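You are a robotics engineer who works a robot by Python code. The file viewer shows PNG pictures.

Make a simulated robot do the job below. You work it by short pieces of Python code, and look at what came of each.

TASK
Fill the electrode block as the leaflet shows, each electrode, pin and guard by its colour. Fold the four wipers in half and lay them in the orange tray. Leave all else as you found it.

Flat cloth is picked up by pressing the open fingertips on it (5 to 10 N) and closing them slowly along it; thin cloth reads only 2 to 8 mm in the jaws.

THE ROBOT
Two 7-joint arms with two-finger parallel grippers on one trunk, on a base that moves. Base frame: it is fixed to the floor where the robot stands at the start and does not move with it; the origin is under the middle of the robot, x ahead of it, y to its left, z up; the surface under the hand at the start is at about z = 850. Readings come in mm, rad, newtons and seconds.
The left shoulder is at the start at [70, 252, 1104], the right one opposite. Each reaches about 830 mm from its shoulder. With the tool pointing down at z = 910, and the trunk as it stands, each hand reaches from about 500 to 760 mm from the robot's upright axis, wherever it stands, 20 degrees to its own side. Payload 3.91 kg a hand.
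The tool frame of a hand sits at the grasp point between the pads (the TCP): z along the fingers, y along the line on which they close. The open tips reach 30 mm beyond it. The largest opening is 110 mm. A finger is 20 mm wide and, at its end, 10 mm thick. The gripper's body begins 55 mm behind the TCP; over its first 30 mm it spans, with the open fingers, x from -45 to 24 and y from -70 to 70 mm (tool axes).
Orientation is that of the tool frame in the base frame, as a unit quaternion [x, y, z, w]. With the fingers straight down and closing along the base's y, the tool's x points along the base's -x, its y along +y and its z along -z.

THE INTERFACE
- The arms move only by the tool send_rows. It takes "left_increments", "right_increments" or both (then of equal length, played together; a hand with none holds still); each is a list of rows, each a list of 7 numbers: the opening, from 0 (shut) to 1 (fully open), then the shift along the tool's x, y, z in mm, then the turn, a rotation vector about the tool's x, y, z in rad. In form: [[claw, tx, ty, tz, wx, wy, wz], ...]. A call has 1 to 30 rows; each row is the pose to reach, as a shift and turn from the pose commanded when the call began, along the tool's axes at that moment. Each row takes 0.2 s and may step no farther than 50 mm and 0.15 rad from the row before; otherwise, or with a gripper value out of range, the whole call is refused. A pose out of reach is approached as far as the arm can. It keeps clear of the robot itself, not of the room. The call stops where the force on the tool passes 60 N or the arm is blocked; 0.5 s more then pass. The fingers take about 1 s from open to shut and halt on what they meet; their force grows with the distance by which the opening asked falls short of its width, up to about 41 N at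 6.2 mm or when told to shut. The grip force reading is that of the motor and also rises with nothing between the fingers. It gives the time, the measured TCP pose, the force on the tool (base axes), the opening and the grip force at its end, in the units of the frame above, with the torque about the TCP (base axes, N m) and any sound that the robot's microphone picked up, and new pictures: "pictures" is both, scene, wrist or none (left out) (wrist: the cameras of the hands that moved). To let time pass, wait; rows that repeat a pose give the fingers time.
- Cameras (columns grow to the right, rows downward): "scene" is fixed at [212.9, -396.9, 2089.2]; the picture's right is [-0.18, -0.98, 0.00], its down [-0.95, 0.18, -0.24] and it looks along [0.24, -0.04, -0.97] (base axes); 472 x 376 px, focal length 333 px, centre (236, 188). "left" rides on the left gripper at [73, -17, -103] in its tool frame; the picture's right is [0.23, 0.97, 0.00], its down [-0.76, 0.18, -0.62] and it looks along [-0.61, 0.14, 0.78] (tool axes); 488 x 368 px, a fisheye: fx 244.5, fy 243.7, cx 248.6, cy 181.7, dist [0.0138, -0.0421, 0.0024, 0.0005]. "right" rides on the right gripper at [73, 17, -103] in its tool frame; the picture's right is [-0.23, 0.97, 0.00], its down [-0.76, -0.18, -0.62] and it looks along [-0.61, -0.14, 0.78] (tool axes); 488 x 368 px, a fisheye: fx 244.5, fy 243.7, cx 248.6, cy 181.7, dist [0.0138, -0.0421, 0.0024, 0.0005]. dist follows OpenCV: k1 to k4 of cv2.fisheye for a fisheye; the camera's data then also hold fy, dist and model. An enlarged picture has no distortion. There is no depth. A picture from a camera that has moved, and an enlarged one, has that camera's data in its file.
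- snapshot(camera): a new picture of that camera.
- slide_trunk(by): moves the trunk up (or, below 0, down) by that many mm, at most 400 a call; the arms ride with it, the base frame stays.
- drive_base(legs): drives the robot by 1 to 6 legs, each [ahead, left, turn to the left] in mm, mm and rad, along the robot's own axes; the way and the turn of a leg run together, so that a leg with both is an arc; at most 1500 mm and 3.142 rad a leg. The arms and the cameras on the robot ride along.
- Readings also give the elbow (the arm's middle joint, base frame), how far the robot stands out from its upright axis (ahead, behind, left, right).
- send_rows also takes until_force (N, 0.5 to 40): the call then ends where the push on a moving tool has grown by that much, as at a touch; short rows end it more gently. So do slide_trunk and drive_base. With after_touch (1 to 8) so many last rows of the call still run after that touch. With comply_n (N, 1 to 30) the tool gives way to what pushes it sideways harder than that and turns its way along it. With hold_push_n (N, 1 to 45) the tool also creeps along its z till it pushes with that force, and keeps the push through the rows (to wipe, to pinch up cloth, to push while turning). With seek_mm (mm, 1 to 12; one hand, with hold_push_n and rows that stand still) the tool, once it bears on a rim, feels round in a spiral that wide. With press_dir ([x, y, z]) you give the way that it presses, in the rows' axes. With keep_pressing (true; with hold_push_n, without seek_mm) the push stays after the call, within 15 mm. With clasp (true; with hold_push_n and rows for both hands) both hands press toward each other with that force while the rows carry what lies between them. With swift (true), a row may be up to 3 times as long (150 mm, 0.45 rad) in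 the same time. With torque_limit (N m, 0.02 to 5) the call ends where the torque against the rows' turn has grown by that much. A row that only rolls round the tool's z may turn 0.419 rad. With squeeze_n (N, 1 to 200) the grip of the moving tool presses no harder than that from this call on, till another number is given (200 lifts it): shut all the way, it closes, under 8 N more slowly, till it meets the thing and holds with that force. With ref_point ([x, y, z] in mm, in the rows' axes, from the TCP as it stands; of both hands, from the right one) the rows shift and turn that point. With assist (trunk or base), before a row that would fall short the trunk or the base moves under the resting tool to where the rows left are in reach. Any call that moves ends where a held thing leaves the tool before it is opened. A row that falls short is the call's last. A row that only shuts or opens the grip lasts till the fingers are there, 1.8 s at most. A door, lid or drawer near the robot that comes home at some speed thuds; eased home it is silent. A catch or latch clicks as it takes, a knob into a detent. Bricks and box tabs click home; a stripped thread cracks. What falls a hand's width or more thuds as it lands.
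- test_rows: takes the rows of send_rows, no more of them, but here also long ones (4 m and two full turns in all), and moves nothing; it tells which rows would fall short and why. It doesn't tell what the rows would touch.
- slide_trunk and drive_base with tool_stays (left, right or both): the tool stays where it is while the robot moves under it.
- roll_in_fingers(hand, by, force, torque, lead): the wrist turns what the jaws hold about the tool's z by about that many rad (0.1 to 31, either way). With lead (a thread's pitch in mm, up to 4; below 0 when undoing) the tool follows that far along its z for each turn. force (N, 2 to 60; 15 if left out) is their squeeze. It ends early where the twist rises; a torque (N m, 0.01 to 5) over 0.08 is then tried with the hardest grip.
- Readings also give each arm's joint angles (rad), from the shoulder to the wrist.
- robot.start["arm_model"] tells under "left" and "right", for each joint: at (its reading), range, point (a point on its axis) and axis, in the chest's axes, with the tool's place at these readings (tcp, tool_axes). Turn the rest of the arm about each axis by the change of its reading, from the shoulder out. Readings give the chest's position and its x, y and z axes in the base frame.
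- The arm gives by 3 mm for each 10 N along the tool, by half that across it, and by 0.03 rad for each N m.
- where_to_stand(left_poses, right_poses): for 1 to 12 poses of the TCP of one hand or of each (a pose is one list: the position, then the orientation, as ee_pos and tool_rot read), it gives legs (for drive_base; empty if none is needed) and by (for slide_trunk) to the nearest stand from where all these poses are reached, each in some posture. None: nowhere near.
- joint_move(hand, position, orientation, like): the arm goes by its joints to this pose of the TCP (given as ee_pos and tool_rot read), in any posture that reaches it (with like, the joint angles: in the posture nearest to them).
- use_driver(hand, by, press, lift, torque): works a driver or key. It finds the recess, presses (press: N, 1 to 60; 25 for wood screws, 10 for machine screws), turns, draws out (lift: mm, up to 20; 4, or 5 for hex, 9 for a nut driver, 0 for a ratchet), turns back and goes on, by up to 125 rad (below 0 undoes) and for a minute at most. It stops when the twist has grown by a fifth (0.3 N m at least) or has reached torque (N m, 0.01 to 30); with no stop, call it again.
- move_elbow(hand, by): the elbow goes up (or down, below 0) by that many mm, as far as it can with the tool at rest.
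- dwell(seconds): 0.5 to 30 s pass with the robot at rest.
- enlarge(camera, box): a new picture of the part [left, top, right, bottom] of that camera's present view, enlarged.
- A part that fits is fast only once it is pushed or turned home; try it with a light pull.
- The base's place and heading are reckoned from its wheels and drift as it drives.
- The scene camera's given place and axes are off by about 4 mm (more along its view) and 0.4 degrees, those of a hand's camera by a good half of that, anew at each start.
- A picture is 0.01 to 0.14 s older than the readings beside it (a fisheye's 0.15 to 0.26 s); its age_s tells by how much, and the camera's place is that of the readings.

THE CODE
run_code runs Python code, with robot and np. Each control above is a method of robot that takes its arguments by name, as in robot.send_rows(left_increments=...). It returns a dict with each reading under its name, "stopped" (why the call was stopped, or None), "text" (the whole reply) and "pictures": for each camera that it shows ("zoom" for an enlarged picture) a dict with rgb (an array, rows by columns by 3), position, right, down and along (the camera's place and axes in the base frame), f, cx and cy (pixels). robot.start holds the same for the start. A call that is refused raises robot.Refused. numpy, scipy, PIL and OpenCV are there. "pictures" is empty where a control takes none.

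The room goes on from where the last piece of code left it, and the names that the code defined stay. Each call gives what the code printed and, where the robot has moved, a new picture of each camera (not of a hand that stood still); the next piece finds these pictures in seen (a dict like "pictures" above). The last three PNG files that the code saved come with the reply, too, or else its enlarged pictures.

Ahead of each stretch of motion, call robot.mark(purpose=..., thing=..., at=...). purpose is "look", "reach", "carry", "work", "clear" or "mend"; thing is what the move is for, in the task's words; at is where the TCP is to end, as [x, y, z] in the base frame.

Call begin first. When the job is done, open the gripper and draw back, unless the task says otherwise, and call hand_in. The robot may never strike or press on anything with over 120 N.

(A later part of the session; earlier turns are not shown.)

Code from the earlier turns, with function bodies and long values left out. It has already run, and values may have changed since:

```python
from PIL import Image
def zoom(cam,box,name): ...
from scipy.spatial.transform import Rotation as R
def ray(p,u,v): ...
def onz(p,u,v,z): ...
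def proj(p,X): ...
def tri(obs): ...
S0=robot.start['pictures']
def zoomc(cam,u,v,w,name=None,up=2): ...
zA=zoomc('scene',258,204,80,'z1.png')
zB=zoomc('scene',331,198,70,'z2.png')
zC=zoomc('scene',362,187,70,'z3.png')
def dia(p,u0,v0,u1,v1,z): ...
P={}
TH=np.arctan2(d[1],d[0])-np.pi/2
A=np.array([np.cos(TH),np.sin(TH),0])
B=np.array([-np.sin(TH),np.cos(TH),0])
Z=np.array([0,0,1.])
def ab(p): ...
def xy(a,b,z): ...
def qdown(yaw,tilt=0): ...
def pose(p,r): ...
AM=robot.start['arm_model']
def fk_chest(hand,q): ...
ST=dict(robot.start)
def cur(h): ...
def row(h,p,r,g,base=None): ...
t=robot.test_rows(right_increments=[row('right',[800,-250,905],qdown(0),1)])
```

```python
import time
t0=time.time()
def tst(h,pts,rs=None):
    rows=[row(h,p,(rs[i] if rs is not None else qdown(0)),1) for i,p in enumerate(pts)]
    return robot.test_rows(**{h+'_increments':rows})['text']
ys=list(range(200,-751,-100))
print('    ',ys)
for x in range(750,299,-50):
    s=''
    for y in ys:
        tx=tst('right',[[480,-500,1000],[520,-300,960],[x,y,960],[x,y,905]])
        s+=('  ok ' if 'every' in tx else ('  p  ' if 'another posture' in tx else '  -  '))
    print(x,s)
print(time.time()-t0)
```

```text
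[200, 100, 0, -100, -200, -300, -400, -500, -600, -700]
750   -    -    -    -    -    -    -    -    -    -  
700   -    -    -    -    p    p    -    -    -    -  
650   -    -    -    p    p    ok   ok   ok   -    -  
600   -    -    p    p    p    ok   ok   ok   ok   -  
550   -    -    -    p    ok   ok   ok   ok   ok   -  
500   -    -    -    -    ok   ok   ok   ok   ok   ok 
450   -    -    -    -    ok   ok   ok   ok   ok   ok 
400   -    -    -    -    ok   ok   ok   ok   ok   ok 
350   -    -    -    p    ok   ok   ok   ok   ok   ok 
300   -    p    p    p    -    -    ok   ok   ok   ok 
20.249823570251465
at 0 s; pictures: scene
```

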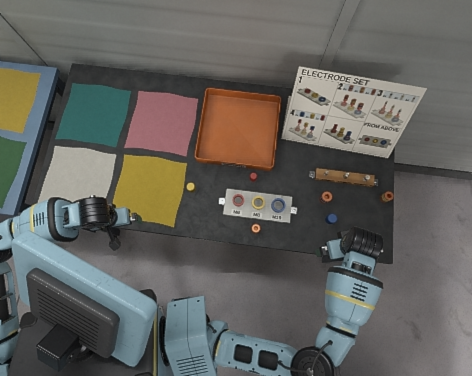

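```python
from scipy.optimize import least_squares
RNG=np.array(AM['right']['range'])
def ik(h,p,r,q0,Cc=Cc,cp=cp,w=0.5):
    mid=RNG.mean(1);half=(RNG[:,1]-RNG[:,0])/2
    def f(q):
        pp,Rm,_=fk_chest(h,q)
        e=np.r_[(Cc@pp+cp-p),300*(R.from_matrix(Cc@Rm)*r.inv()).as_rotvec(),w*((q-mid)/half)**3]
        return e
    s=least_squares(f,np.clip(q0,RNG[:,0]+.01,RNG[:,1]-.01),bounds=(RNG[:,0],RNG[:,1]))
    q=s.x;e=f(q);marg=np.minimum(q-RNG[:,0],RNG[:,1]-q)
    el=Cc@fk_chest(h,q)[2][3]+cp
    return q,np.linalg.norm(e[:6]),marg.min(),marg.argmin()+1,el
a0,b0=130,-200
for k,v in P.items():
    t=ab(v)-[a0,b0,0]
    for dz in (15,90):
        q,e,m,j,el=ik('right',t+[0,0,dz],qdown(0),np.array(ST['right_joint angles']))
        print(k,t,dz,np.round(q,2).tolist(),round(e,1),round(m,2),j,el)
```

```text
redE [ 353.6 -163.2  900. ] 15 [-0.62, 2.41, 1.11, 2.37, 1.69, -1.23, 1.55] 0.0 0.14 4 [ 317.6 -453.1 1204.2]
redE [ 353.6 -163.2  900. ] 90 [-0.45, 2.39, 1.2, 2.34, 1.93, -1.32, 1.46] 0.0 0.17 2 [ 292.  -458.5 1244.7]
blueE [ 503.  -407.6  900. ] 15 [2.04, 1.17, -1.51, 1.74, 1.56, -1.59, 0.57] 0.0 0.42 6 [ 227.6 -546.8 1098.8]
blueE [ 503.  -407.6  900. ] 90 [-0.28, 2.11, 0.74, 1.71, 1.93, -1.4, 0.49] 0.0 0.45 2 [ 221.1 -526.2 1221. ]
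yelE [ 535.4 -631.8  900. ] 15 [-0.63, 2.11, 0.73, 0.92, 2.03, -1.35, -0.26] 0.0 0.46 2 [ 250.1 -528.  1160.3]
yelE [ 535.4 -631.8  900. ] 90 [-0.5, 2.13, 0.76, 0.87, 2.0, -1.51, -0.27] 0.0 0.44 2 [ 246.5 -523.6 1186.8]
redG [ 548.3 -131.9  892. ] 15 [-1.07, 2.57, 1.57, 1.66, 1.55, -1.53, 1.08] 19.1 0.0 2 [ 365.8 -408.1 1099.5]
redG [ 548.3 -131.9  892. ] 90 [-0.91, 2.57, 1.57, 1.65, 1.69, -1.6, 1.08] 21.3 0.0 2 [ 362.8 -408.1 1145.8]
blueG [ 426.9 -434.   892. ] 15 [1.85, 1.41, -1.34, 1.99, 1.54, -1.59, 0.57] 0.0 0.42 6 [ 152.8 -575.6 1091.5]
blueG [ 426.9 -434.   892. ] 90 [0.14, 1.97, 0.34, 1.96, 1.89, -1.38, 0.5] 0.0 0.55 4 [ 147.4 -554.8 1222.1]
redS [452.8 -87.1 880. ] 15 [-1.11, 2.57, 1.57, 1.98, 1.52, -1.53, 1.4] 20.4 0.0 2 [ 365.4 -408.1 1089.1]
redS [452.8 -87.1 880. ] 90 [-0.91, 2.57, 1.57, 1.97, 1.71, -1.56, 1.39] 21.2 0.0 2 [ 362.6 -408.1 1146.9]
yelS [ 453.  -161.9  880. ] 15 [-0.74, 2.49, 1.13, 2.01, 1.7, -1.24, 1.28] 0.0 0.08 2 [ 340.6 -433.2 1179.6]
yelS [ 453.  -161.9  880. ] 90 [-0.6, 2.47, 1.19, 2.0, 1.87, -1.36, 1.23] 0.0 0.09 2 [ 324.8 -436.8 1216.6]
blueS [ 452.8 -236.6  880. ] 15 [-0.61, 2.32, 0.96, 2.05, 1.72, -1.2, 1.11] 0.0 0.25 2 [ 297.4 -480.2 1193.4]
blueS [ 452.8 -236.6  880. ] 90 [-0.47, 2.3, 1.03, 2.04, 1.88, -1.33, 1.05] 0.0 0.27 2 [ 279.2 -483.6 1223.7]
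redP [ 591. -399.  910.] 15 [-0.66, 2.31, 0.94, 1.33, 1.91, -1.32, 0.37] 0.0 0.26 2 [ 300.9 -481.5 1180.2]
redP [ 591. -399.  910.] 90 [-0.55, 2.32, 0.99, 1.29, 1.95, -1.48, 0.35] 0.0 0.24 2 [ 293.3 -478.4 1207.2]
yelP [ 592.  -474.1  910. ] 15 [-0.66, 2.26, 0.88, 1.17, 1.96, -1.34, 0.16] 0.0 0.3 2 [ 289.9 -493.6 1174.8]
yelP [ 592.  -474.1  910. ] 90 [-0.55, 2.28, 0.92, 1.12, 1.97, -1.5, 0.14] 0.0 0.29 2 [ 284.  -489.6 1201.4]
blueP [ 591.5 -548.2  910. ] 15 [-0.71, 2.25, 0.88, 0.93, 2.0, -1.38, -0.08] 0.0 0.31 2 [ 291.  -496.  1162.2]
blueP [ 591.5 -548.2  910. ] 90 [-0.6, 2.27, 0.91, 0.87, 1.98, -1.53, -0.1] 0.0 0.29 2 [ 288.3 -490.4 1189.2]
yelG [477.   94.5 892. ] 15 [-1.1, 2.57, 1.57, 2.03, 1.5, -1.27, 1.45] 175.1 0.0 2 [ 365.6 -408.1 1092.3]
yelG [477.   94.5 892. ] 90 [-0.91, 2.57, 1.57, 2.02, 1.69, -1.29, 1.45] 175.8 0.0 2 [ 362.5 -408.1 1147.9]
at 0 s; pictures: none, as the robot has not moved
```

```python
qb=np.array([2.2,0.8,-1.5,1.74,1.56,-1.59,0.9])
a0,b0=130,-230
for k,v in P.items():
    t=ab(v)-[a0,b0,0]
    for dz in (15,90):
        q,e,m,j,el=ik('right',t+[0,0,dz],qdown(0),qb)
        print(k,t,dz,np.round(q,2).tolist(),round(e,1),round(m,2),j,el)
for t in ([430,300,1036],[400,400,1036],[450,250,1036]):
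    q,e,m,j,el=ik('left',np.array(t),qdown(0),np.array(ST['left_joint angles']));print(t,np.round(q,2).tolist(),round(e,1),round(m,2),j,el)
    print(tst('left',[t]))
```

```text
redE [ 353.6 -133.2  900. ] 15 [2.18, 0.69, -1.66, 2.34, 1.6, -1.5, 1.64] 0.0 0.18 4 [ 345.1 -440.8 1126.8]
redE [ 353.6 -133.2  900. ] 90 [2.33, 0.69, -1.55, 2.3, 1.83, -1.57, 1.61] 0.0 0.21 4 [ 337.4 -441.1 1171.3]
blueE [ 503.  -377.6  900. ] 15 [2.06, 1.13, -1.53, 1.78, 1.56, -1.59, 0.65] 0.0 0.42 6 [ 240.4 -539.6 1100.6]
blueE [ 503.  -377.6  900. ] 90 [2.25, 1.11, -1.56, 1.75, 1.67, -1.71, 0.65] 0.0 0.29 6 [ 242.8 -536.7 1132.9]
yelE [ 535.4 -601.8  900. ] 15 [2.02, 1.15, -1.46, 1.07, 1.52, -1.6, -0.09] 0.0 0.4 6 [ 232.3 -544.2 1096.5]
yelE [ 535.4 -601.8  900. ] 90 [2.22, 1.13, -1.53, 1.03, 1.53, -1.74, -0.1] 0.0 0.26 6 [ 237.4 -540.3 1128.2]
redG [ 548.3 -101.9  892. ] 15 [2.13, 0.43, -1.65, 1.54, 1.61, -1.51, 1.11] 0.0 0.5 6 [ 385.2 -363.2 1115.1]
redG [ 548.3 -101.9  892. ] 90 [2.27, 0.42, -1.64, 1.52, 1.74, -1.59, 1.09] 0.0 0.42 6 [ 381.  -360.9 1161. ]
blueG [ 426.9 -404.   892. ] 15 [1.91, 1.36, -1.39, 2.04, 1.54, -1.59, 0.67] 0.0 0.42 6 [ 167.7 -571.4 1091.5]
blueG [ 426.9 -404.   892. ] 90 [2.13, 1.35, -1.41, 2.01, 1.67, -1.75, 0.68] 0.0 0.25 6 [ 173.3 -569.8 1113.4]
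redS [452.8 -57.1 880. ] 15 [2.13, 0.41, -1.68, 1.87, 1.59, -1.47, 1.45] 0.0 0.54 6 [ 387.3 -357.1 1115.5]
redS [452.8 -57.1 880. ] 90 [2.28, 0.41, -1.63, 1.85, 1.75, -1.54, 1.43] 0.0 0.46 6 [ 381.8 -357.4 1163.5]
yelS [ 453.  -131.9  880. ] 15 [2.12, 0.63, -1.67, 1.98, 1.57, -1.49, 1.35] 0.0 0.52 6 [ 356.8 -423.9 1110.7]
yelS [ 453.  -131.9  880. ] 90 [2.28, 0.63, -1.62, 1.97, 1.74, -1.57, 1.33] 0.0 0.44 6 [ 352.3 -423.5 1156.4]
blueS [ 452.8 -206.6  880. ] 15 [2.09, 0.85, -1.64, 2.04, 1.55, -1.51, 1.2] 0.0 0.47 4 [ 313.4 -481.3 1103.3]
blueS [ 452.8 -206.6  880. ] 90 [2.26, 0.84, -1.61, 2.03, 1.72, -1.6, 1.19] 0.0 0.4 6 [ 310.9 -480.2 1145.2]
redP [ 591. -369.  910.] 15 [2.12, 0.88, -1.59, 1.37, 1.59, -1.58, 0.49] 0.0 0.42 6 [ 306.5 -488.3 1110.7]
redP [ 591. -369.  910.] 90 [2.28, 0.85, -1.63, 1.33, 1.67, -1.69, 0.48] 0.0 0.31 6 [ 307.2 -483.2 1149.5]
yelP [ 592.  -444.1  910. ] 15 [2.1, 0.95, -1.56, 1.24, 1.57, -1.6, 0.29] 0.0 0.41 6 [ 289.5 -504.2 1107.2]
yelP [ 592.  -444.1  910. ] 90 [2.27, 0.92, -1.61, 1.2, 1.64, -1.71, 0.28] 0.0 0.29 6 [ 291.8 -498.9 1144.4]
blueP [ 591.5 -518.2  910. ] 15 [2.08, 0.97, -1.53, 1.04, 1.55, -1.61, 0.07] 0.0 0.4 6 [ 283.2 -509.6 1104.6]
blueP [ 591.5 -518.2  910. ] 90 [2.26, 0.94, -1.59, 0.99, 1.59, -1.73, 0.05] 0.0 0.28 6 [ 287.1 -503.5 1141.3]
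yelG [477.  124.5 892. ] 15 [2.12, -0.15, -1.63, 1.25, 1.62, -1.52, 1.4] 0.0 0.25 2 [ 394.8 -172.5 1111.9]
yelG [477.  124.5 892. ] 90 [2.27, -0.15, -1.6, 1.22, 1.76, -1.58, 1.38] 0.0 0.25 2 [ 389.2 -171.1 1162.5]
[430, 300, 1036] [2.37, 1.1, -1.52, 2.05, 1.83, -1.78, 0.99] 0.0 0.23 6 [ 241.8  534.2 1155.1]
every row is in reach
[400, 400, 1036] [2.25, 1.37, -1.36, 2.06, 1.78, -1.88, 0.73] 0.0 0.12 6 [ 164.1  572.  1125.7]
every row is in reach
[450, 250, 1036] [2.39, 0.94, -1.56, 1.99, 1.84, -1.73, 1.08] 0.0 0.28 6 [ 281.5  502.4 1169.6]
every row is in reach
at 0 s; pictures: scene
```

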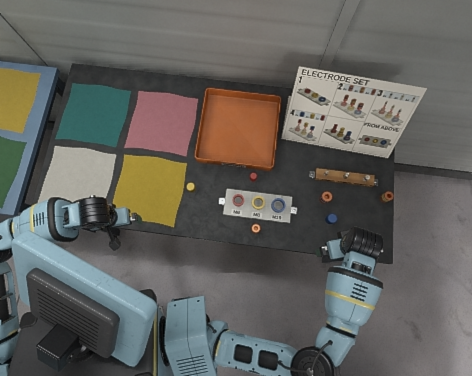

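```python
LOG=[]
def upd(r,show=True):
    for k,v in r.items():
        if k not in('pictures','text'): ST[k]=v
    LOG.append(r['text'])
    if show:
        s='t=%.1f stop=%s'%(r.get('time',-1),r.get('stopped'))
        for h in('left','right'):
            if h+'_ee_pos' in r:
                s+='\n  %s ab=%s F=%s gap=%s gf=%s'%(h[0],ab(np.array(r[h+'_ee_pos'])),np.array(r[h+'_ft_force']),r.get(h+'_finger_gap'),r.get(h+'_grasp_force'))
        known=('time','left_','right_','trunk','robot x','stands','chest')
        ex=[l for l in r['text'].split('\n') if not l.startswith(known)]
        print(s,*ex)
    return r
tgt=xy(115,-230,0)[:2]-np.array(ST['robot x, y, heading'][:2])
th=TH-ST['robot x, y, heading'][2]
uv=R.from_euler('z',-th/2).apply([*tgt,0])[:2]/np.sinc(th/2/np.pi)
print(uv,th)
robot.mark(purpose='reach',thing='yellow electrode',at=list(map(float,P['yelE']+Z*6)))
r=upd(robot.drive_base(legs=[[float(uv[0]),float(uv[1]),float(th)]]))
print(r['text'])
print(ab(np.array([*ST['robot x, y, heading'][:2],0])))
```

```text
[  77.4 -252.8] -0.31378941191386855
t=3.0 stop=None
  l ab=[ 549.1 -294.4 1036.5] F=[-0.1  0.2  0. ] gap=110.0 gf=0.0
  r ab=[ 344.7 -948.2 1078.8] F=[ 0.   0.1 -0.1] gap=110.0 gf=0.1
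time: 3.0
left_ee_pos: [431.9, -449.1, 1036.5]
left_tool_rot: [0.151, 0.989, 0.002, 0.001]
left_ft_force: [-0.1, 0.2, 0.0]
left_torque: [-0.02, -0.02, -0.01]
left_finger_gap: 110.0
left_grasp_force: 0.0
left_joint angles: [2.321, 0.075, -1.47, 1.593, 1.808, -1.686, 1.55]
left_elbow: [488.0, -150.0, 1185.0]
right_ee_pos: [36.2, -1008.3, 1078.8]
right_tool_rot: [0.151, 0.988, 0.001, 0.002]
right_ft_force: [0.0, 0.1, -0.1]
right_torque: [-0.01, 0.0, -0.01]
right_finger_gap: 110.0
right_grasp_force: 0.1
right_joint angles: [1.215, 2.197, -0.834, 1.496, 2.042, -1.58, -0.524]
right_elbow: [-152.9, -765.0, 1252.1]
trunk travel left (down, up): [-368.0, 146.0]
robot x, y, heading: [35.8, -267.8, -0.311]
stands out: [480.0, 300.0, 320.0, 780.0]
chest position: [87.6, -280.6, 1113.8]
chest axes: [[0.8291, -0.2656, -0.492], [0.3048, 0.9524, -0.0005], [0.4688, -0.1495, 0.8706]]
[ 116.5 -243.8    0. ]
at 3 s; pictures: scene, right, left
```

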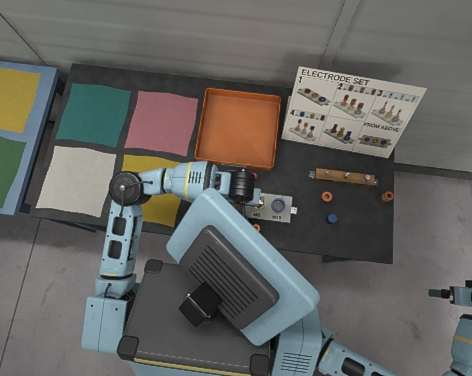

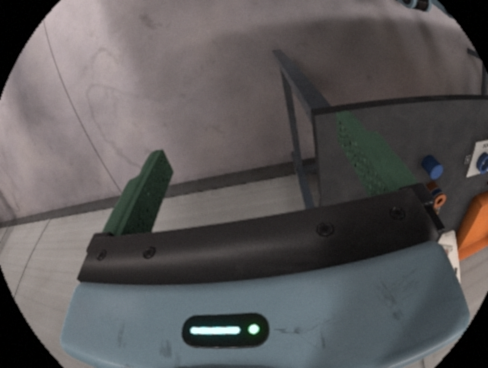

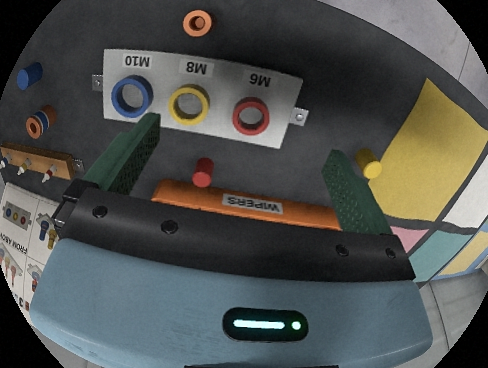

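```python
from scipy.ndimage import map_coordinates, gaussian_filter, gaussian_filter1d
from PIL import ImageDraw
def look(cam,X,wmm,base=None):
    # enlarged picture around 3D point X, about wmm wide
    p=base if base is not None else robot.snapshot(camera=cam)['pictures'][cam]
    u,v=proj(p,X)[0];dist=np.linalg.norm(np.array(X)-p['position'])
    w=max(wmm/dist*p['f'],40);H,W=p['rgb'].shape[:2]
    box=[max(0,u-w/2),max(0,v-w/2),min(W,u+w/2),min(H,v+w/2)]
    return robot.enlarge(camera=cam,box=list(map(float,box)))['pictures']['zoom']
def samp(p,X,sig=1.0):
    uv=proj(p,X.reshape(-1,3));im=p['rgb'].astype(float)
    out=np.stack([map_coordinates(gaussian_filter(im[...,c],sig) if sig else im[...,c],[uv[:,1]-.5,uv[:,0]-.5],order=1,mode='nearest') for c in range(3)],1)
    return out.reshape(X.shape[:-1]+(3,))
def rect(p,c,half=30,n=400):
    # plan view; up = +a, left = +b
    g=np.linspace(half,-half,n);aa,bb=np.meshgrid(g,g,indexing='ij')
    return samp(p,np.array(c)+aa[...,None]*A+bb[...,None]*B,0).astype(np.uint8)
def fitc(p,c,r,ws=(3,1.5,0.8),ang=None,sign=0,fix=False):
    c=np.array(c,float);an=np.radians(np.arange(0,360,3) if ang is None else np.array(ang))
    dirs=np.cos(an)[:,None]*A+np.sin(an)[:,None]*B;r0=r
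    for w in ws:
        rr=r+np.arange(-w-.5,w+.5,0.05)
        I=samp(p,c+dirs[:,None,:]*rr[None,:,None])
        G=gaussian_filter1d(I,3,axis=1,order=1)
        g=np.linalg.norm(G,axis=2) if sign==0 else np.maximum(sign*G.sum(2),0)
        g[:,:10]=0;g[:,-10:]=0
        k=g.argmax(1);pts=c+dirs*rr[k][:,None];wt=np.sqrt(np.minimum(g.max(1)/np.median(g.max(1)),1))
        s=least_squares(lambda x:wt*(np.hypot(pts[:,0]-x[0],pts[:,1]-x[1])-(r0 if fix else x[2])),[c[0],c[1],r],loss='cauchy',f_scale=0.15)
        c[:2]=s.x[:2];r=r0 if fix else s.x[2]
    return c,r,np.median(abs(s.fun)),pts
def search(p,c,r,rng=8,step=0.5,ang=None,sign=0):
    # coarse search of a circle of radius r on the plane
    half=rng+r+3;n=int(2*half/step)+1;half=(n-1)*step/2
    im=rect(p,c,half,n).astype(float)
    ga=-gaussian_filter(im,(1,1,0),order=(1,0,0));gb=-gaussian_filter(im,(1,1,0),order=(0,1,0))
    an=np.radians(np.arange(0,360,6) if ang is None else np.array(ang));m=int(rng/step);o=np.arange(-m,m+1);ii,jj=np.meshgrid(o,o,indexing='ij');sc=0
    for t in an:
        G=ga*np.cos(t)+gb*np.sin(t)
        g=np.linalg.norm(G,axis=2) if sign==0 else np.maximum(sign*G.sum(2),0)
        sc=sc+np.sqrt(map_coordinates(g,[(n-1)/2+ii-r*np.cos(t)/step,(n-1)/2+jj-r*np.sin(t)/step],order=1))
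    i,j=np.unravel_index(sc.argmax(),sc.shape)
    return np.array(c)-A*o[i]*step-B*o[j]*step
def draw(p,circs,pts=None,up=1):
    im=Image.fromarray(p['rgb']).resize((p['rgb'].shape[1]*up,p['rgb'].shape[0]*up),Image.BICUBIC);d=ImageDraw.Draw(im)
    for c,r in circs:
        an=np.radians(np.arange(0,360,10));uv=proj(p,c+r*(np.cos(an)[:,None]*A+np.sin(an)[:,None]*B))*up
        for u,v in uv: d.ellipse([u-1,v-1,u+1,v+1],fill=(0,255,0))
    return im
def tile(ims,name):
    W=sum(i.width for i in ims);H=max(i.height for i in ims);o=Image.new('RGB',(W,H));x=0
    for i in ims:o.paste(i,(x,0));x+=i.width
    o.save(name)
SL=robot.snapshot(camera='left')['pictures']['left']
RO=dict(red=22,yel=24,blue=26);ims=[];L1={}
for k in RO:
    X=onz(SL,*{'red':(251,117),'yel':(189,105),'blue':(131,97)}[k],880)
    z=look('left',X,75,SL);L1[k]=z
    c=search(z,X,RO[k]);c,rr,e,_=fitc(z,c,RO[k],ws=(1.5,.8))
    c2,r2,e2,_=fitc(zA,P[k+'S'],RO[k],ws=(1.5,.8))
    print(k,ab(c),round(rr,2),round(e,2),'scene',ab(c2),round(r2,2));ims.append(draw(z,[(c,rr)]))
tile(ims,'z1.png')
for k,(u,v,zz) in dict(redE=(198,22,900),redG=(203,179,892),yelG=(373,169,892),blueE=(36,128,900)).items(): print(k,ab(onz(SL,u,v,zz)),ab(P[k]))
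```

```text
red [ 587.6 -281.3  880. ] 21.67 0.02 scene [ 582.5 -287.   880. ] 21.97
yel [ 588.1 -355.1  880. ] 23.6 0.05 scene [ 582.7 -362.   880. ] 23.99
blue [ 588.7 -428.6  880. ] 25.53 0.05 scene [ 582.8 -437.   880. ] 25.97
redE [ 489.2 -356.3  900. ] [ 483.6 -363.2  900. ]
redG [ 677.6 -323.2  892. ] [ 678.3 -331.9  892. ]
yelG [ 606.9 -105.7  892. ] [ 607.  -105.5  892. ]
blueE [ 637.2 -585.3  900. ] [ 633.  -607.6  900. ]
at 3 s; pictures: z1.png
```

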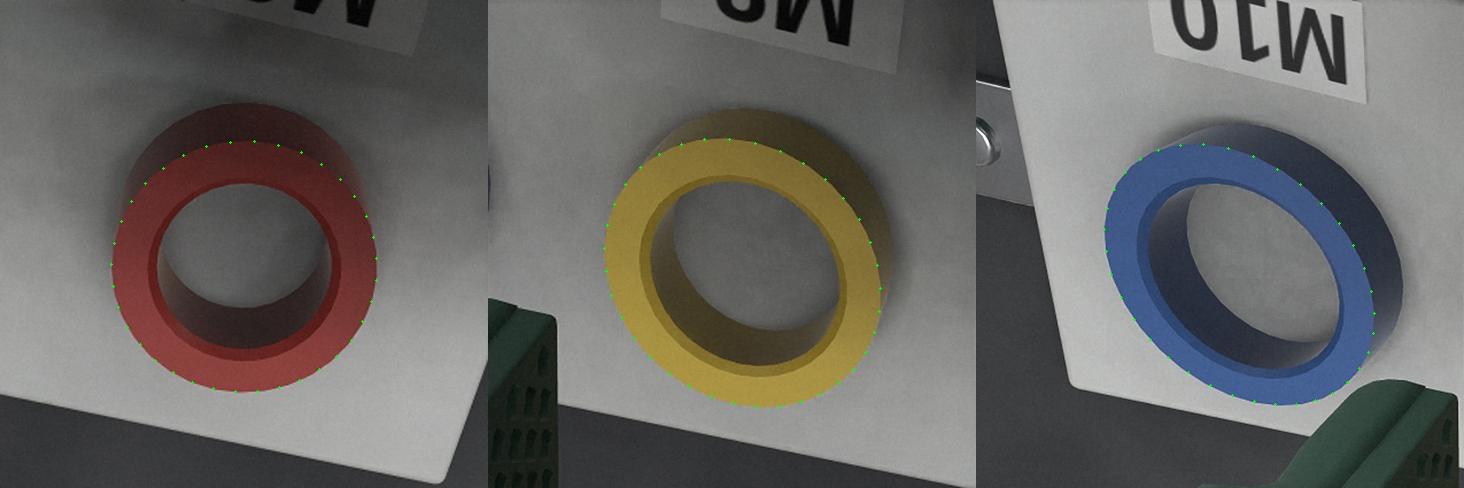

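```python
from scipy.spatial.transform import Slerp
GR={'left':1.0,'right':1.0}
def curve(pts,rad=40):
    pts=[np.array(p,float) for p in pts];out=[pts[0]];idx=[0]
    for i in range(1,len(pts)-1):
        a,b,c=pts[i-1],pts[i],pts[i+1];l1=np.linalg.norm(b-a);l2=np.linalg.norm(c-b)
        rd=rad[i-1] if hasattr(rad,'__len__') else rad
        d1=min(rd,l1*(1 if i==1 else .5)*.98);d2=min(rd,l2*(1 if i==len(pts)-2 else .5)*.98)
        p0=b+(a-b)*d1/max(l1,1e-6);p2=b+(c-b)*d2/max(l2,1e-6)
        for k,t in enumerate(np.linspace(0,1,11)):
            out.append((1-t)**2*p0+2*t*(1-t)*b+t*t*p2)
            if k==5: idx.append(len(out)-1)
    out.append(pts[-1]);idx.append(len(out)-1)
    out=np.array(out);s=np.r_[0,np.cumsum(np.linalg.norm(np.diff(out,axis=0),axis=1)+1e-6)]
    return out,s,s[idx]
def prof(n,ramp=2.5):
    k=np.arange(n)+.5;w=np.minimum(1,np.minimum(k,n-k)/ramp+.12);return np.cumsum(w)/w.sum()
def plan(h,wps,rots=None,v=42,rad=40,n=None):
    p0,r0=cur(h);out,s,sk=curve([p0]+list(wps),rad)
    if rots is None: rots=r0
    if isinstance(rots,R): sl=Slerp([0,s[-1]],R.concatenate([r0,rots]))
    else: sl=Slerp(sk,R.concatenate([r0]+list(rots)))
    for m in ([n] if n else range(1,200)):
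        u=np.minimum(prof(m)*s[-1],s[-1]);ps=np.stack([np.interp(u,s,out[:,i]) for i in range(3)],1);rs=sl(u)
        dp=np.diff(np.r_[0,u]).max();ra=R.concatenate([r0,rs]);dr=(ra[:-1].inv()*ra[1:]).magnitude().max()
        if dp<=v and dr<=0.14: break
    return ps,rs
def mkrows(h,ps,rs,g=None):
    g=GR[h] if g is None else g
    gs=list(g) if hasattr(g,'__len__') else [g]*len(ps)
    return [row(h,ps[i],rs[i],gs[i]) for i in range(len(ps))]
def go(h,wps,rots=None,g=None,v=42,rad=40,test=True,gfrom=0,**kw):
    ps,rs=plan(h,wps,rots,v,rad)
    gs=[GR[h] if (g is None or i<gfrom) else g for i in range(len(ps))]
    rows=mkrows(h,ps,rs,gs)
    assert len(rows)<=30,len(rows)
    if test:
        t=robot.test_rows(**{h+'_increments':rows})['text']
        assert 'every row' in t,t
    GR[h]=gs[-1]
    return upd(robot.send_rows(**{h+'_increments':rows},**kw))
def mark(p,t,at): robot.mark(purpose=p,thing=t,at=[round(float(x),1) for x in at])
QD=qdown(TH)
OFF=xy(6,6,-4)
pl=xy(575,170,1005)
mark('clear','left hand, away from the electrode block',pl)
go('left',[pl],QD)
hov=P['yelE']+OFF;hov[2]=965
rb=np.array(ST['robot x, y, heading'])
def chest(): return np.array(ST['chest axes']).T,np.array(ST['chest position'])
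q,e,m,j,el=ik('right',hov,QD,qb,*chest());print(np.round(q,2).tolist(),e,m,j,ab(el))
print(ab(hov),robot.test_rows(right_increments=[row('right',hov,QD,1)])['text'])
```

```text
t=6.1 stop=None
  l ab=[ 575.2  169.8 1005.3] F=[0.1 0.  0.3] gap=110.0 gf=0.1
  r ab=[ 344.4 -949.4 1078.6] F=[ 0.  -0.1  0. ] gap=110.0 gf=0.0 left joints allow a turn about the tool's z of: [3.491, -2.269]
[2.16, 1.09, -1.52, 1.01, 1.54, -1.69, -0.08] 0.0006328284012043813 0.317886947139582 6 [ 369.5 -772.7 1119.6]
[ 671.4 -825.8  965. ] every row is in reach
at 6 s; pictures: scene, left
```

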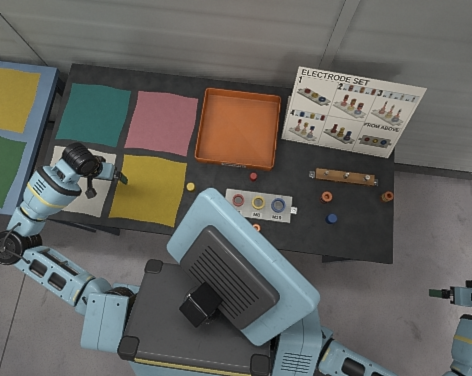

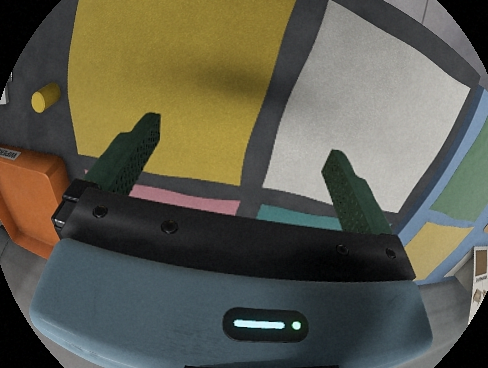

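```python
hov=xy(650,-826,990)
q,e,m,j,el=ik('right',hov,QD,qb,*chest())
q0=np.array(ST['right_joint angles']);Cc2,cp2=chest()
for t in np.linspace(0,1,6):
    p,Rm,pts=fk_chest('right',q0+(q-q0)*t);print(ab(Cc2@p+cp2),(Cc2@Rm)[:,2].round(2).tolist())
mark('reach','yellow electrode',P['yelE']+OFF+Z*6)
r=upd(robot.joint_move(hand='right',position=list(map(float,hov)),orientation=list(map(float,QD.as_quat())),like=list(map(float,q))))
print(ST['right_joint angles'],ST['right_tool_rot'],ST['chest position'])
```

```text
[ 344.4 -948.7 1078.1] [0.0, 0.0, -1.0]
[ 374.1 -953.8 1009.3] [0.06, 0.1, -0.99]
[ 430.2 -938.5  957.9] [0.08, 0.17, -0.98]
[ 502.4 -908.1  934.8] [0.06, 0.19, -0.98]
[ 579.3 -868.8  945.3] [0.03, 0.13, -0.99]
[ 650. -826.  990.] [-0.0, -0.0, -1.0]
t=9.0 stop=None
  l ab=[ 575.2  169.  1005.1] F=[0.2 0.2 0.1] gap=110.0 gf=0.0
  r ab=[ 649.7 -826.7  989.9] F=[-0.1  0.1 -0.3] gap=110.0 gf=0.1
[2.173, 1.155, -1.452, 1.117, 1.513, -1.766, -0.037] [0.157, 0.988, 0.0, 0.0] [87.3, -281.5, 1114.1]
at 9 s; pictures: scene, right
```

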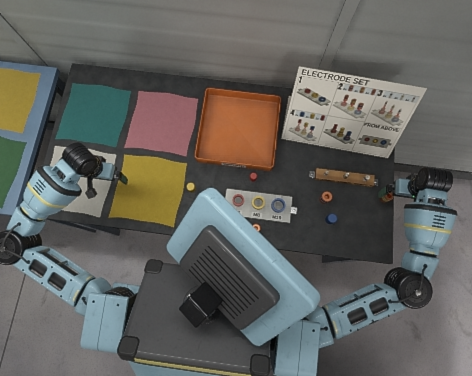

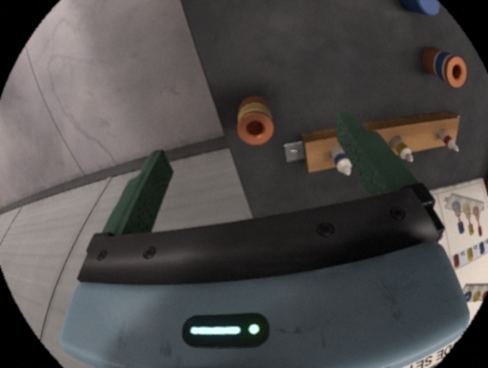

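```python
SR=robot.snapshot(camera='right')['pictures']['right'];SR1=SR
X=onz(SR,256,127,896);z=look('right',X,70,SR);zY1=z
c=search(z,X,16);c,rr,e,_=fitc(z,c,16,ws=(1.5,.8));print(ab(c),rr,e)
c2,r2,e2,_=fitc(zC,P['yelE'],16.4,ws=(1.5,.8));print('scene',ab(c2),r2,e2)
for nm,zz,rr0 in(('blueE',zB,18),('redE',zA,14),('blueG',zB,17),('redG',zA,13)):
    c3,r3,e3,_=fitc(zz,P[nm],rr0,ws=(1.5,.8));print(nm,ab(c3),r3,e3)
zp=look('right',onz(SR,343,163,900),90,SR)
tile([draw(z,[(c,rr)]),Image.fromarray(zp['rgb'])],'z1.png')
def tool2w(h,x):
    p,r=cur(h);return p+r.apply(x)
ims=[]
for s in(-1,1):
    zf=look('right',tool2w('right',[0,55*s,20]),60,SR)
    im=Image.fromarray(zf['rgb']);d=ImageDraw.Draw(im)
    for x in(-10,10):
        for zz in (0,10,20,30):
            u,v=proj(zf,tool2w('right',[x,55*s,zz]))[0];d.ellipse([u-2,v-2,u+2,v+2],fill=(255,0,0))
    ims.append(im)
tile(ims,'z2.png')
```

```text
[ 672.9 -825.5  896. ] 16.10876529463373 0.025698194931260916
scene [ 665.7 -832.5  900. ] 15.934537156073533 0.08728288075834365
blueE [ 633.1 -607.6  900. ] 17.769226536283924 0.061267437541276906
redE [ 483.6 -363.1  900. ] 13.682661891451238 0.09013812598350501
blueG [ 556.8 -633.8  892. ] 16.90229790058655 0.11589706448650716
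redG [ 677.2 -331.6  892. ] 12.367409454830787 0.2282273307087985
at 9 s; pictures: z1.png, z2.png
```

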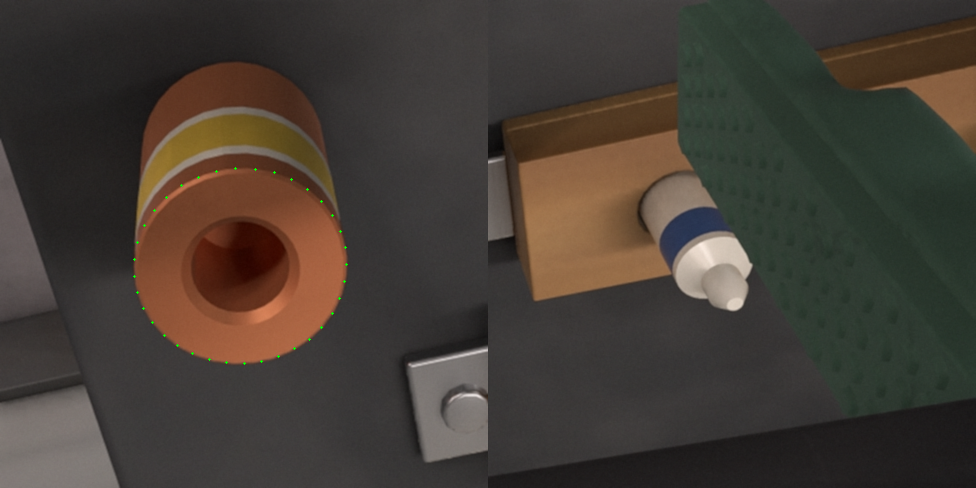

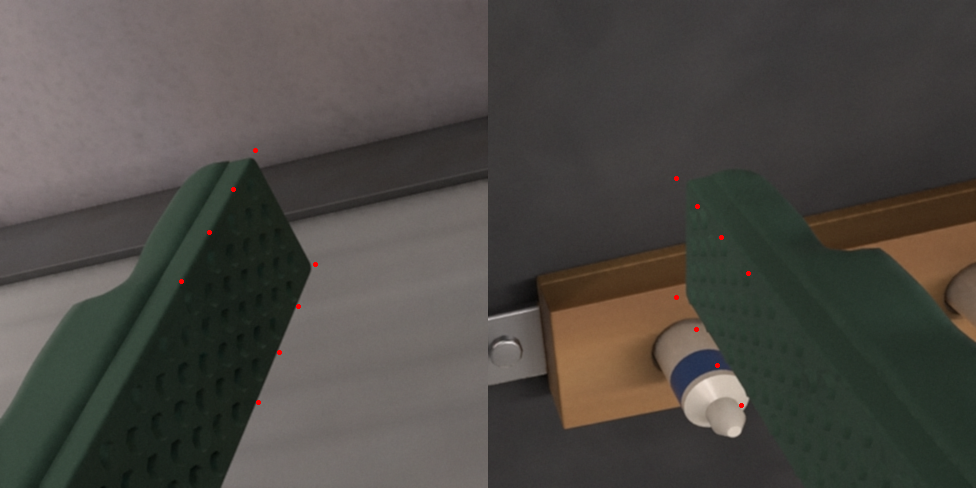

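```python
def grab(h,wps,gopen,rots=None,v=36,rad=30,**kw):
    ps,rs=plan(h,wps,rots if rots is not None else QD,v,rad)
    rows=mkrows(h,ps,rs,gopen);rows.append(rows[-1][:]);rows.append([0.0]+rows[-1][1:])
    t=robot.test_rows(**{h+'_increments':rows})['text'];assert 'every row' in t,t
    GR[h]=0.0
    return upd(robot.send_rows(**{h+'_increments':rows},**kw))
g=xy(672.6,-825.7,905)
mark('reach','yellow electrode',g)
grab('right',[g+Z*50,g],52/110)
SR=robot.snapshot(camera='right')['pictures']['right']
X=xy(672.6,-825.5,897);z=look('right',X,60,SR);zY2=z
c=search(z,X,16,4);c,rr,e,_=fitc(z,c,16,ws=(1.5,.8));print(ab(c),rr,e)
draw(z,[(c,rr)],up=2).save('z1.png')
print(ST['right_tool_rot'])
```

```text
t=11.3 stop=None
  l ab=[ 574.4  169.5 1005. ] F=[0.2 0.1 0.1] gap=110.0 gf=0.0
  r ab=[ 673.  -823.3  907.4] F=[1.  3.  4.9] gap=30.6 gf=40.7 right joints allow a turn about the tool's z of: [2.967, -2.793]
[ 669.7 -828.1  897. ] 15.293986427290793 0.25569414457398765
[0.154, 0.988, 0.003, 0.004]
at 11 s; pictures: scene, right, z1.png
```

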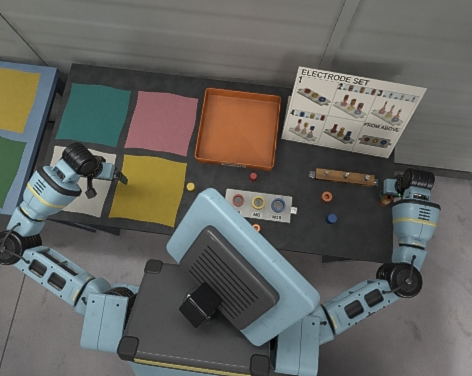

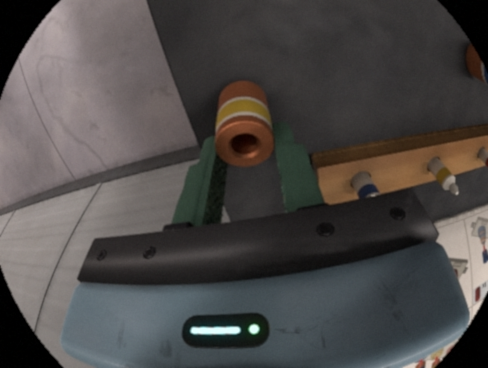

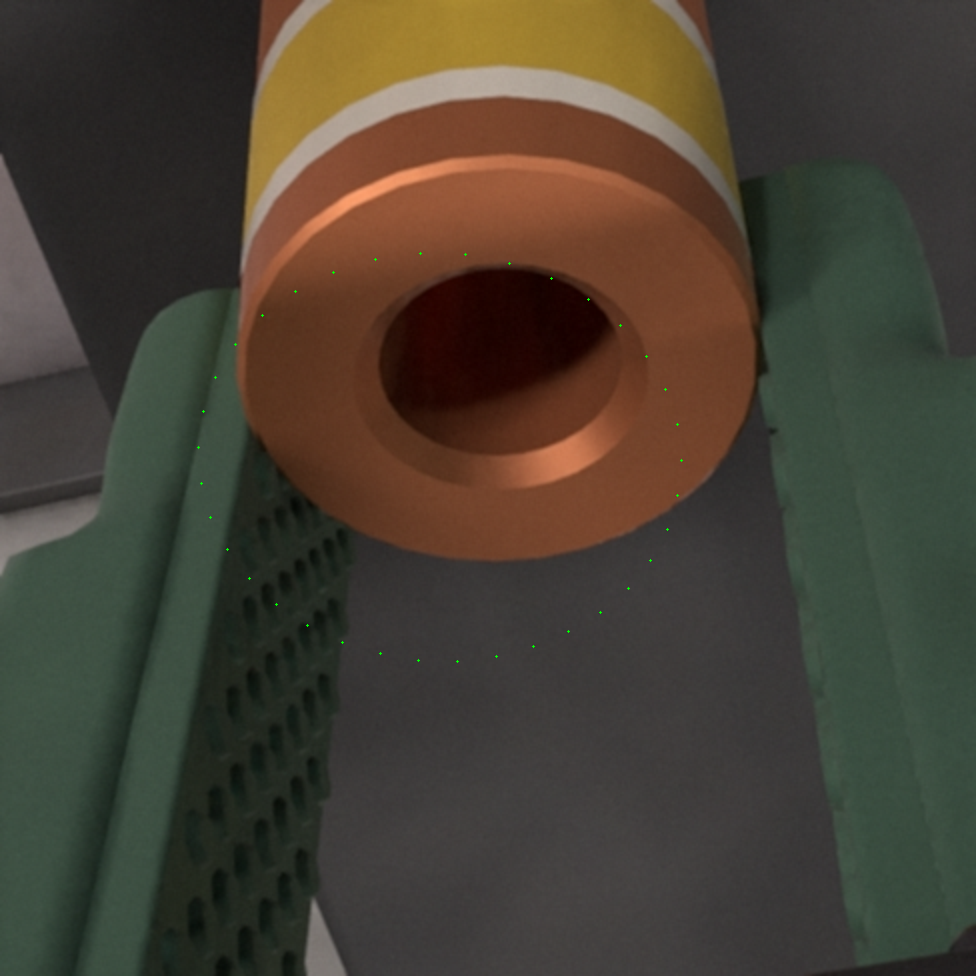

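```python
z=look('right',xy(663,-824,885),80,SR);zY2=z
c=search(z,xy(663,-824,897),16,8);c,rr,e,_=fitc(z,c,16,ws=(1.5,.8));print(ab(c),rr,e)
ci,ri,ei,_=fitc(z,c,9.3,ws=(1,.5));print(ab(ci),ri,ei)
cb=c.copy();cb[2]=848
c1=xy(672.9,-825.5,896)
tile([draw(z,[(c,rr),(cb,16),(ci,ri)],up=2),draw(zY1,[(c1,16.1),(c1-Z*48,16)],up=2)],'z1.png')
print(ab(z['position']),ab(zY1['position']),z['along'].round(3).tolist(),zY1['along'].round(3).tolist())
print(LOG[-1])
```

```text
[ 661.9 -822.5  897. ] 16.075463077446596 0.1559806927115739
[ 662.9 -822.7  897. ] 9.333315689738859 0.0987263648815686
[ 599.1 -806.9 1010.7] [ 576.7 -809.1 1093.4] [0.542, -0.316, -0.779] [0.533, -0.324, -0.782]
time: 11.3
left_ee_pos: [598.7, -15.5, 1005.0]
left_tool_rot: [0.156, 0.988, 0.0, -0.001]
left_ft_force: [0.2, 0.1, 0.1]
left_mean force: [0.18, 0.18, 0.05]
left_torque: [-0.01, 0.02, 0.0]
left_finger_gap: 110.0
left_grasp_force: 0.0
left_joint angles: [2.21, 1.257, -1.445, 1.866, 1.682, -1.794, 0.621]
left_elbow: [398.2, 206.1, 1124.1]
right_ee_pos: [387.0, -990.4, 907.4]
right_tool_rot: [0.154, 0.988, 0.003, 0.004]
right_ft_force: [1.0, 3.0, 4.9]
right_mean force: [1.02, 4.5, 3.92]
right_torque: [0.17, -0.08, -0.01]
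right_finger_gap: 30.6
right_grasp_force: 40.7
right_joint angles: [1.997, 1.093, -1.442, 1.025, 1.518, -1.587, -0.072]
right_elbow: [112.0, -850.0, 1092.3]
right joints allow a turn about the tool's z of: [2.967, -2.793]
trunk travel left (down, up): [-368.0, 146.0]
robot x, y, heading: [35.7, -268.2, -0.313]
stands out: [600.0, 300.0, 630.0, 640.0]
chest position: [86.9, -280.8, 1114.1]
chest axes: [[0.8293, -0.2659, -0.4914], [0.3051, 0.9523, -0.0005], [0.4681, -0.1495, 0.8709]]
at 11 s; pictures: z1.png
```

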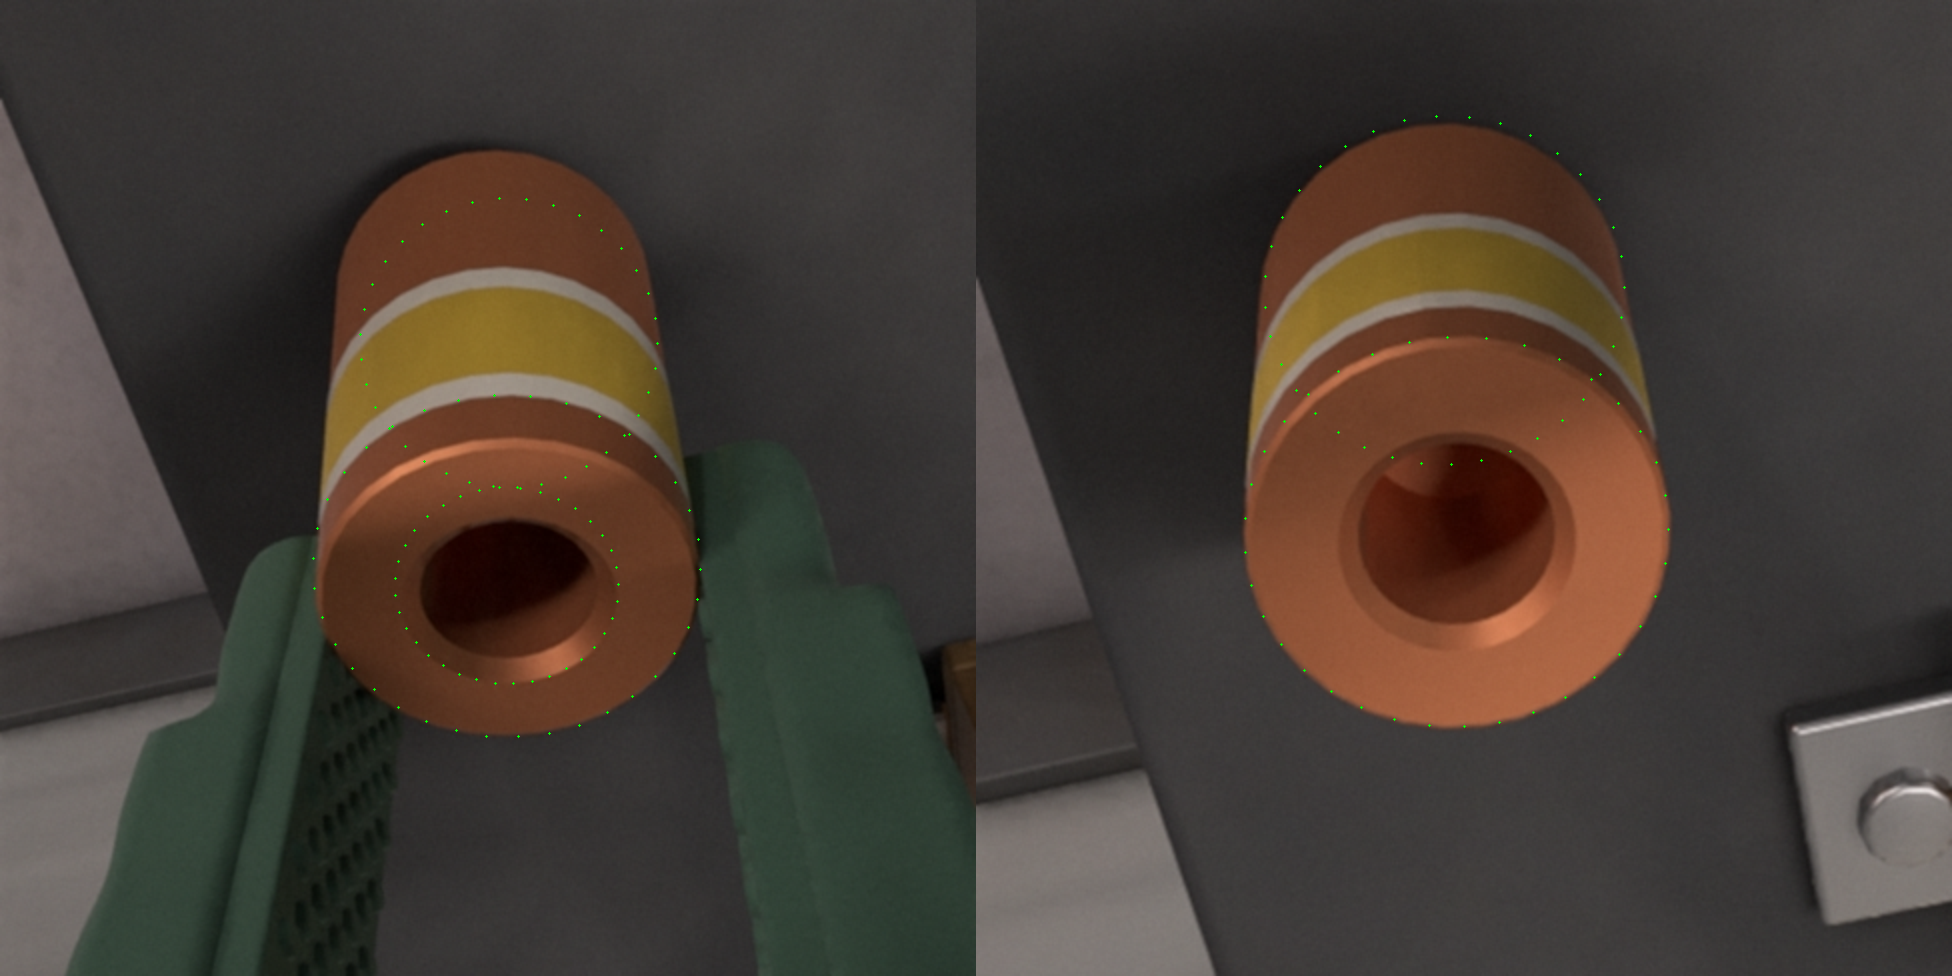

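```python
SR2=robot.snapshot(camera='right')['pictures']['right']
print(SR2['age_s'],SR1['age_s'])
Xp=P['yelP']+OFF
zq=look('right',Xp,130,SR2)
def overlay(p,pts,up=2):
    im=Image.fromarray(p['rgb']).resize((p['rgb'].shape[1]*up,p['rgb'].shape[0]*up),Image.BICUBIC);d=ImageDraw.Draw(im)
    for u,v in proj(p,pts)*up: d.ellipse([u-2,v-2,u+2,v+2],fill=(0,255,0))
    return im
Image.fromarray(zq['rgb']).resize((976,976),Image.BICUBIC).save('z1.png')
Image.fromarray(SR1['rgb']).resize((1464,1104),Image.BICUBIC).save('z2.png')
zs=zoomc('scene',385,195,60,'z3.png')
```

```text
0.242 0.247
at 11 s; pictures: z1.png, z2.png, z3.png
```

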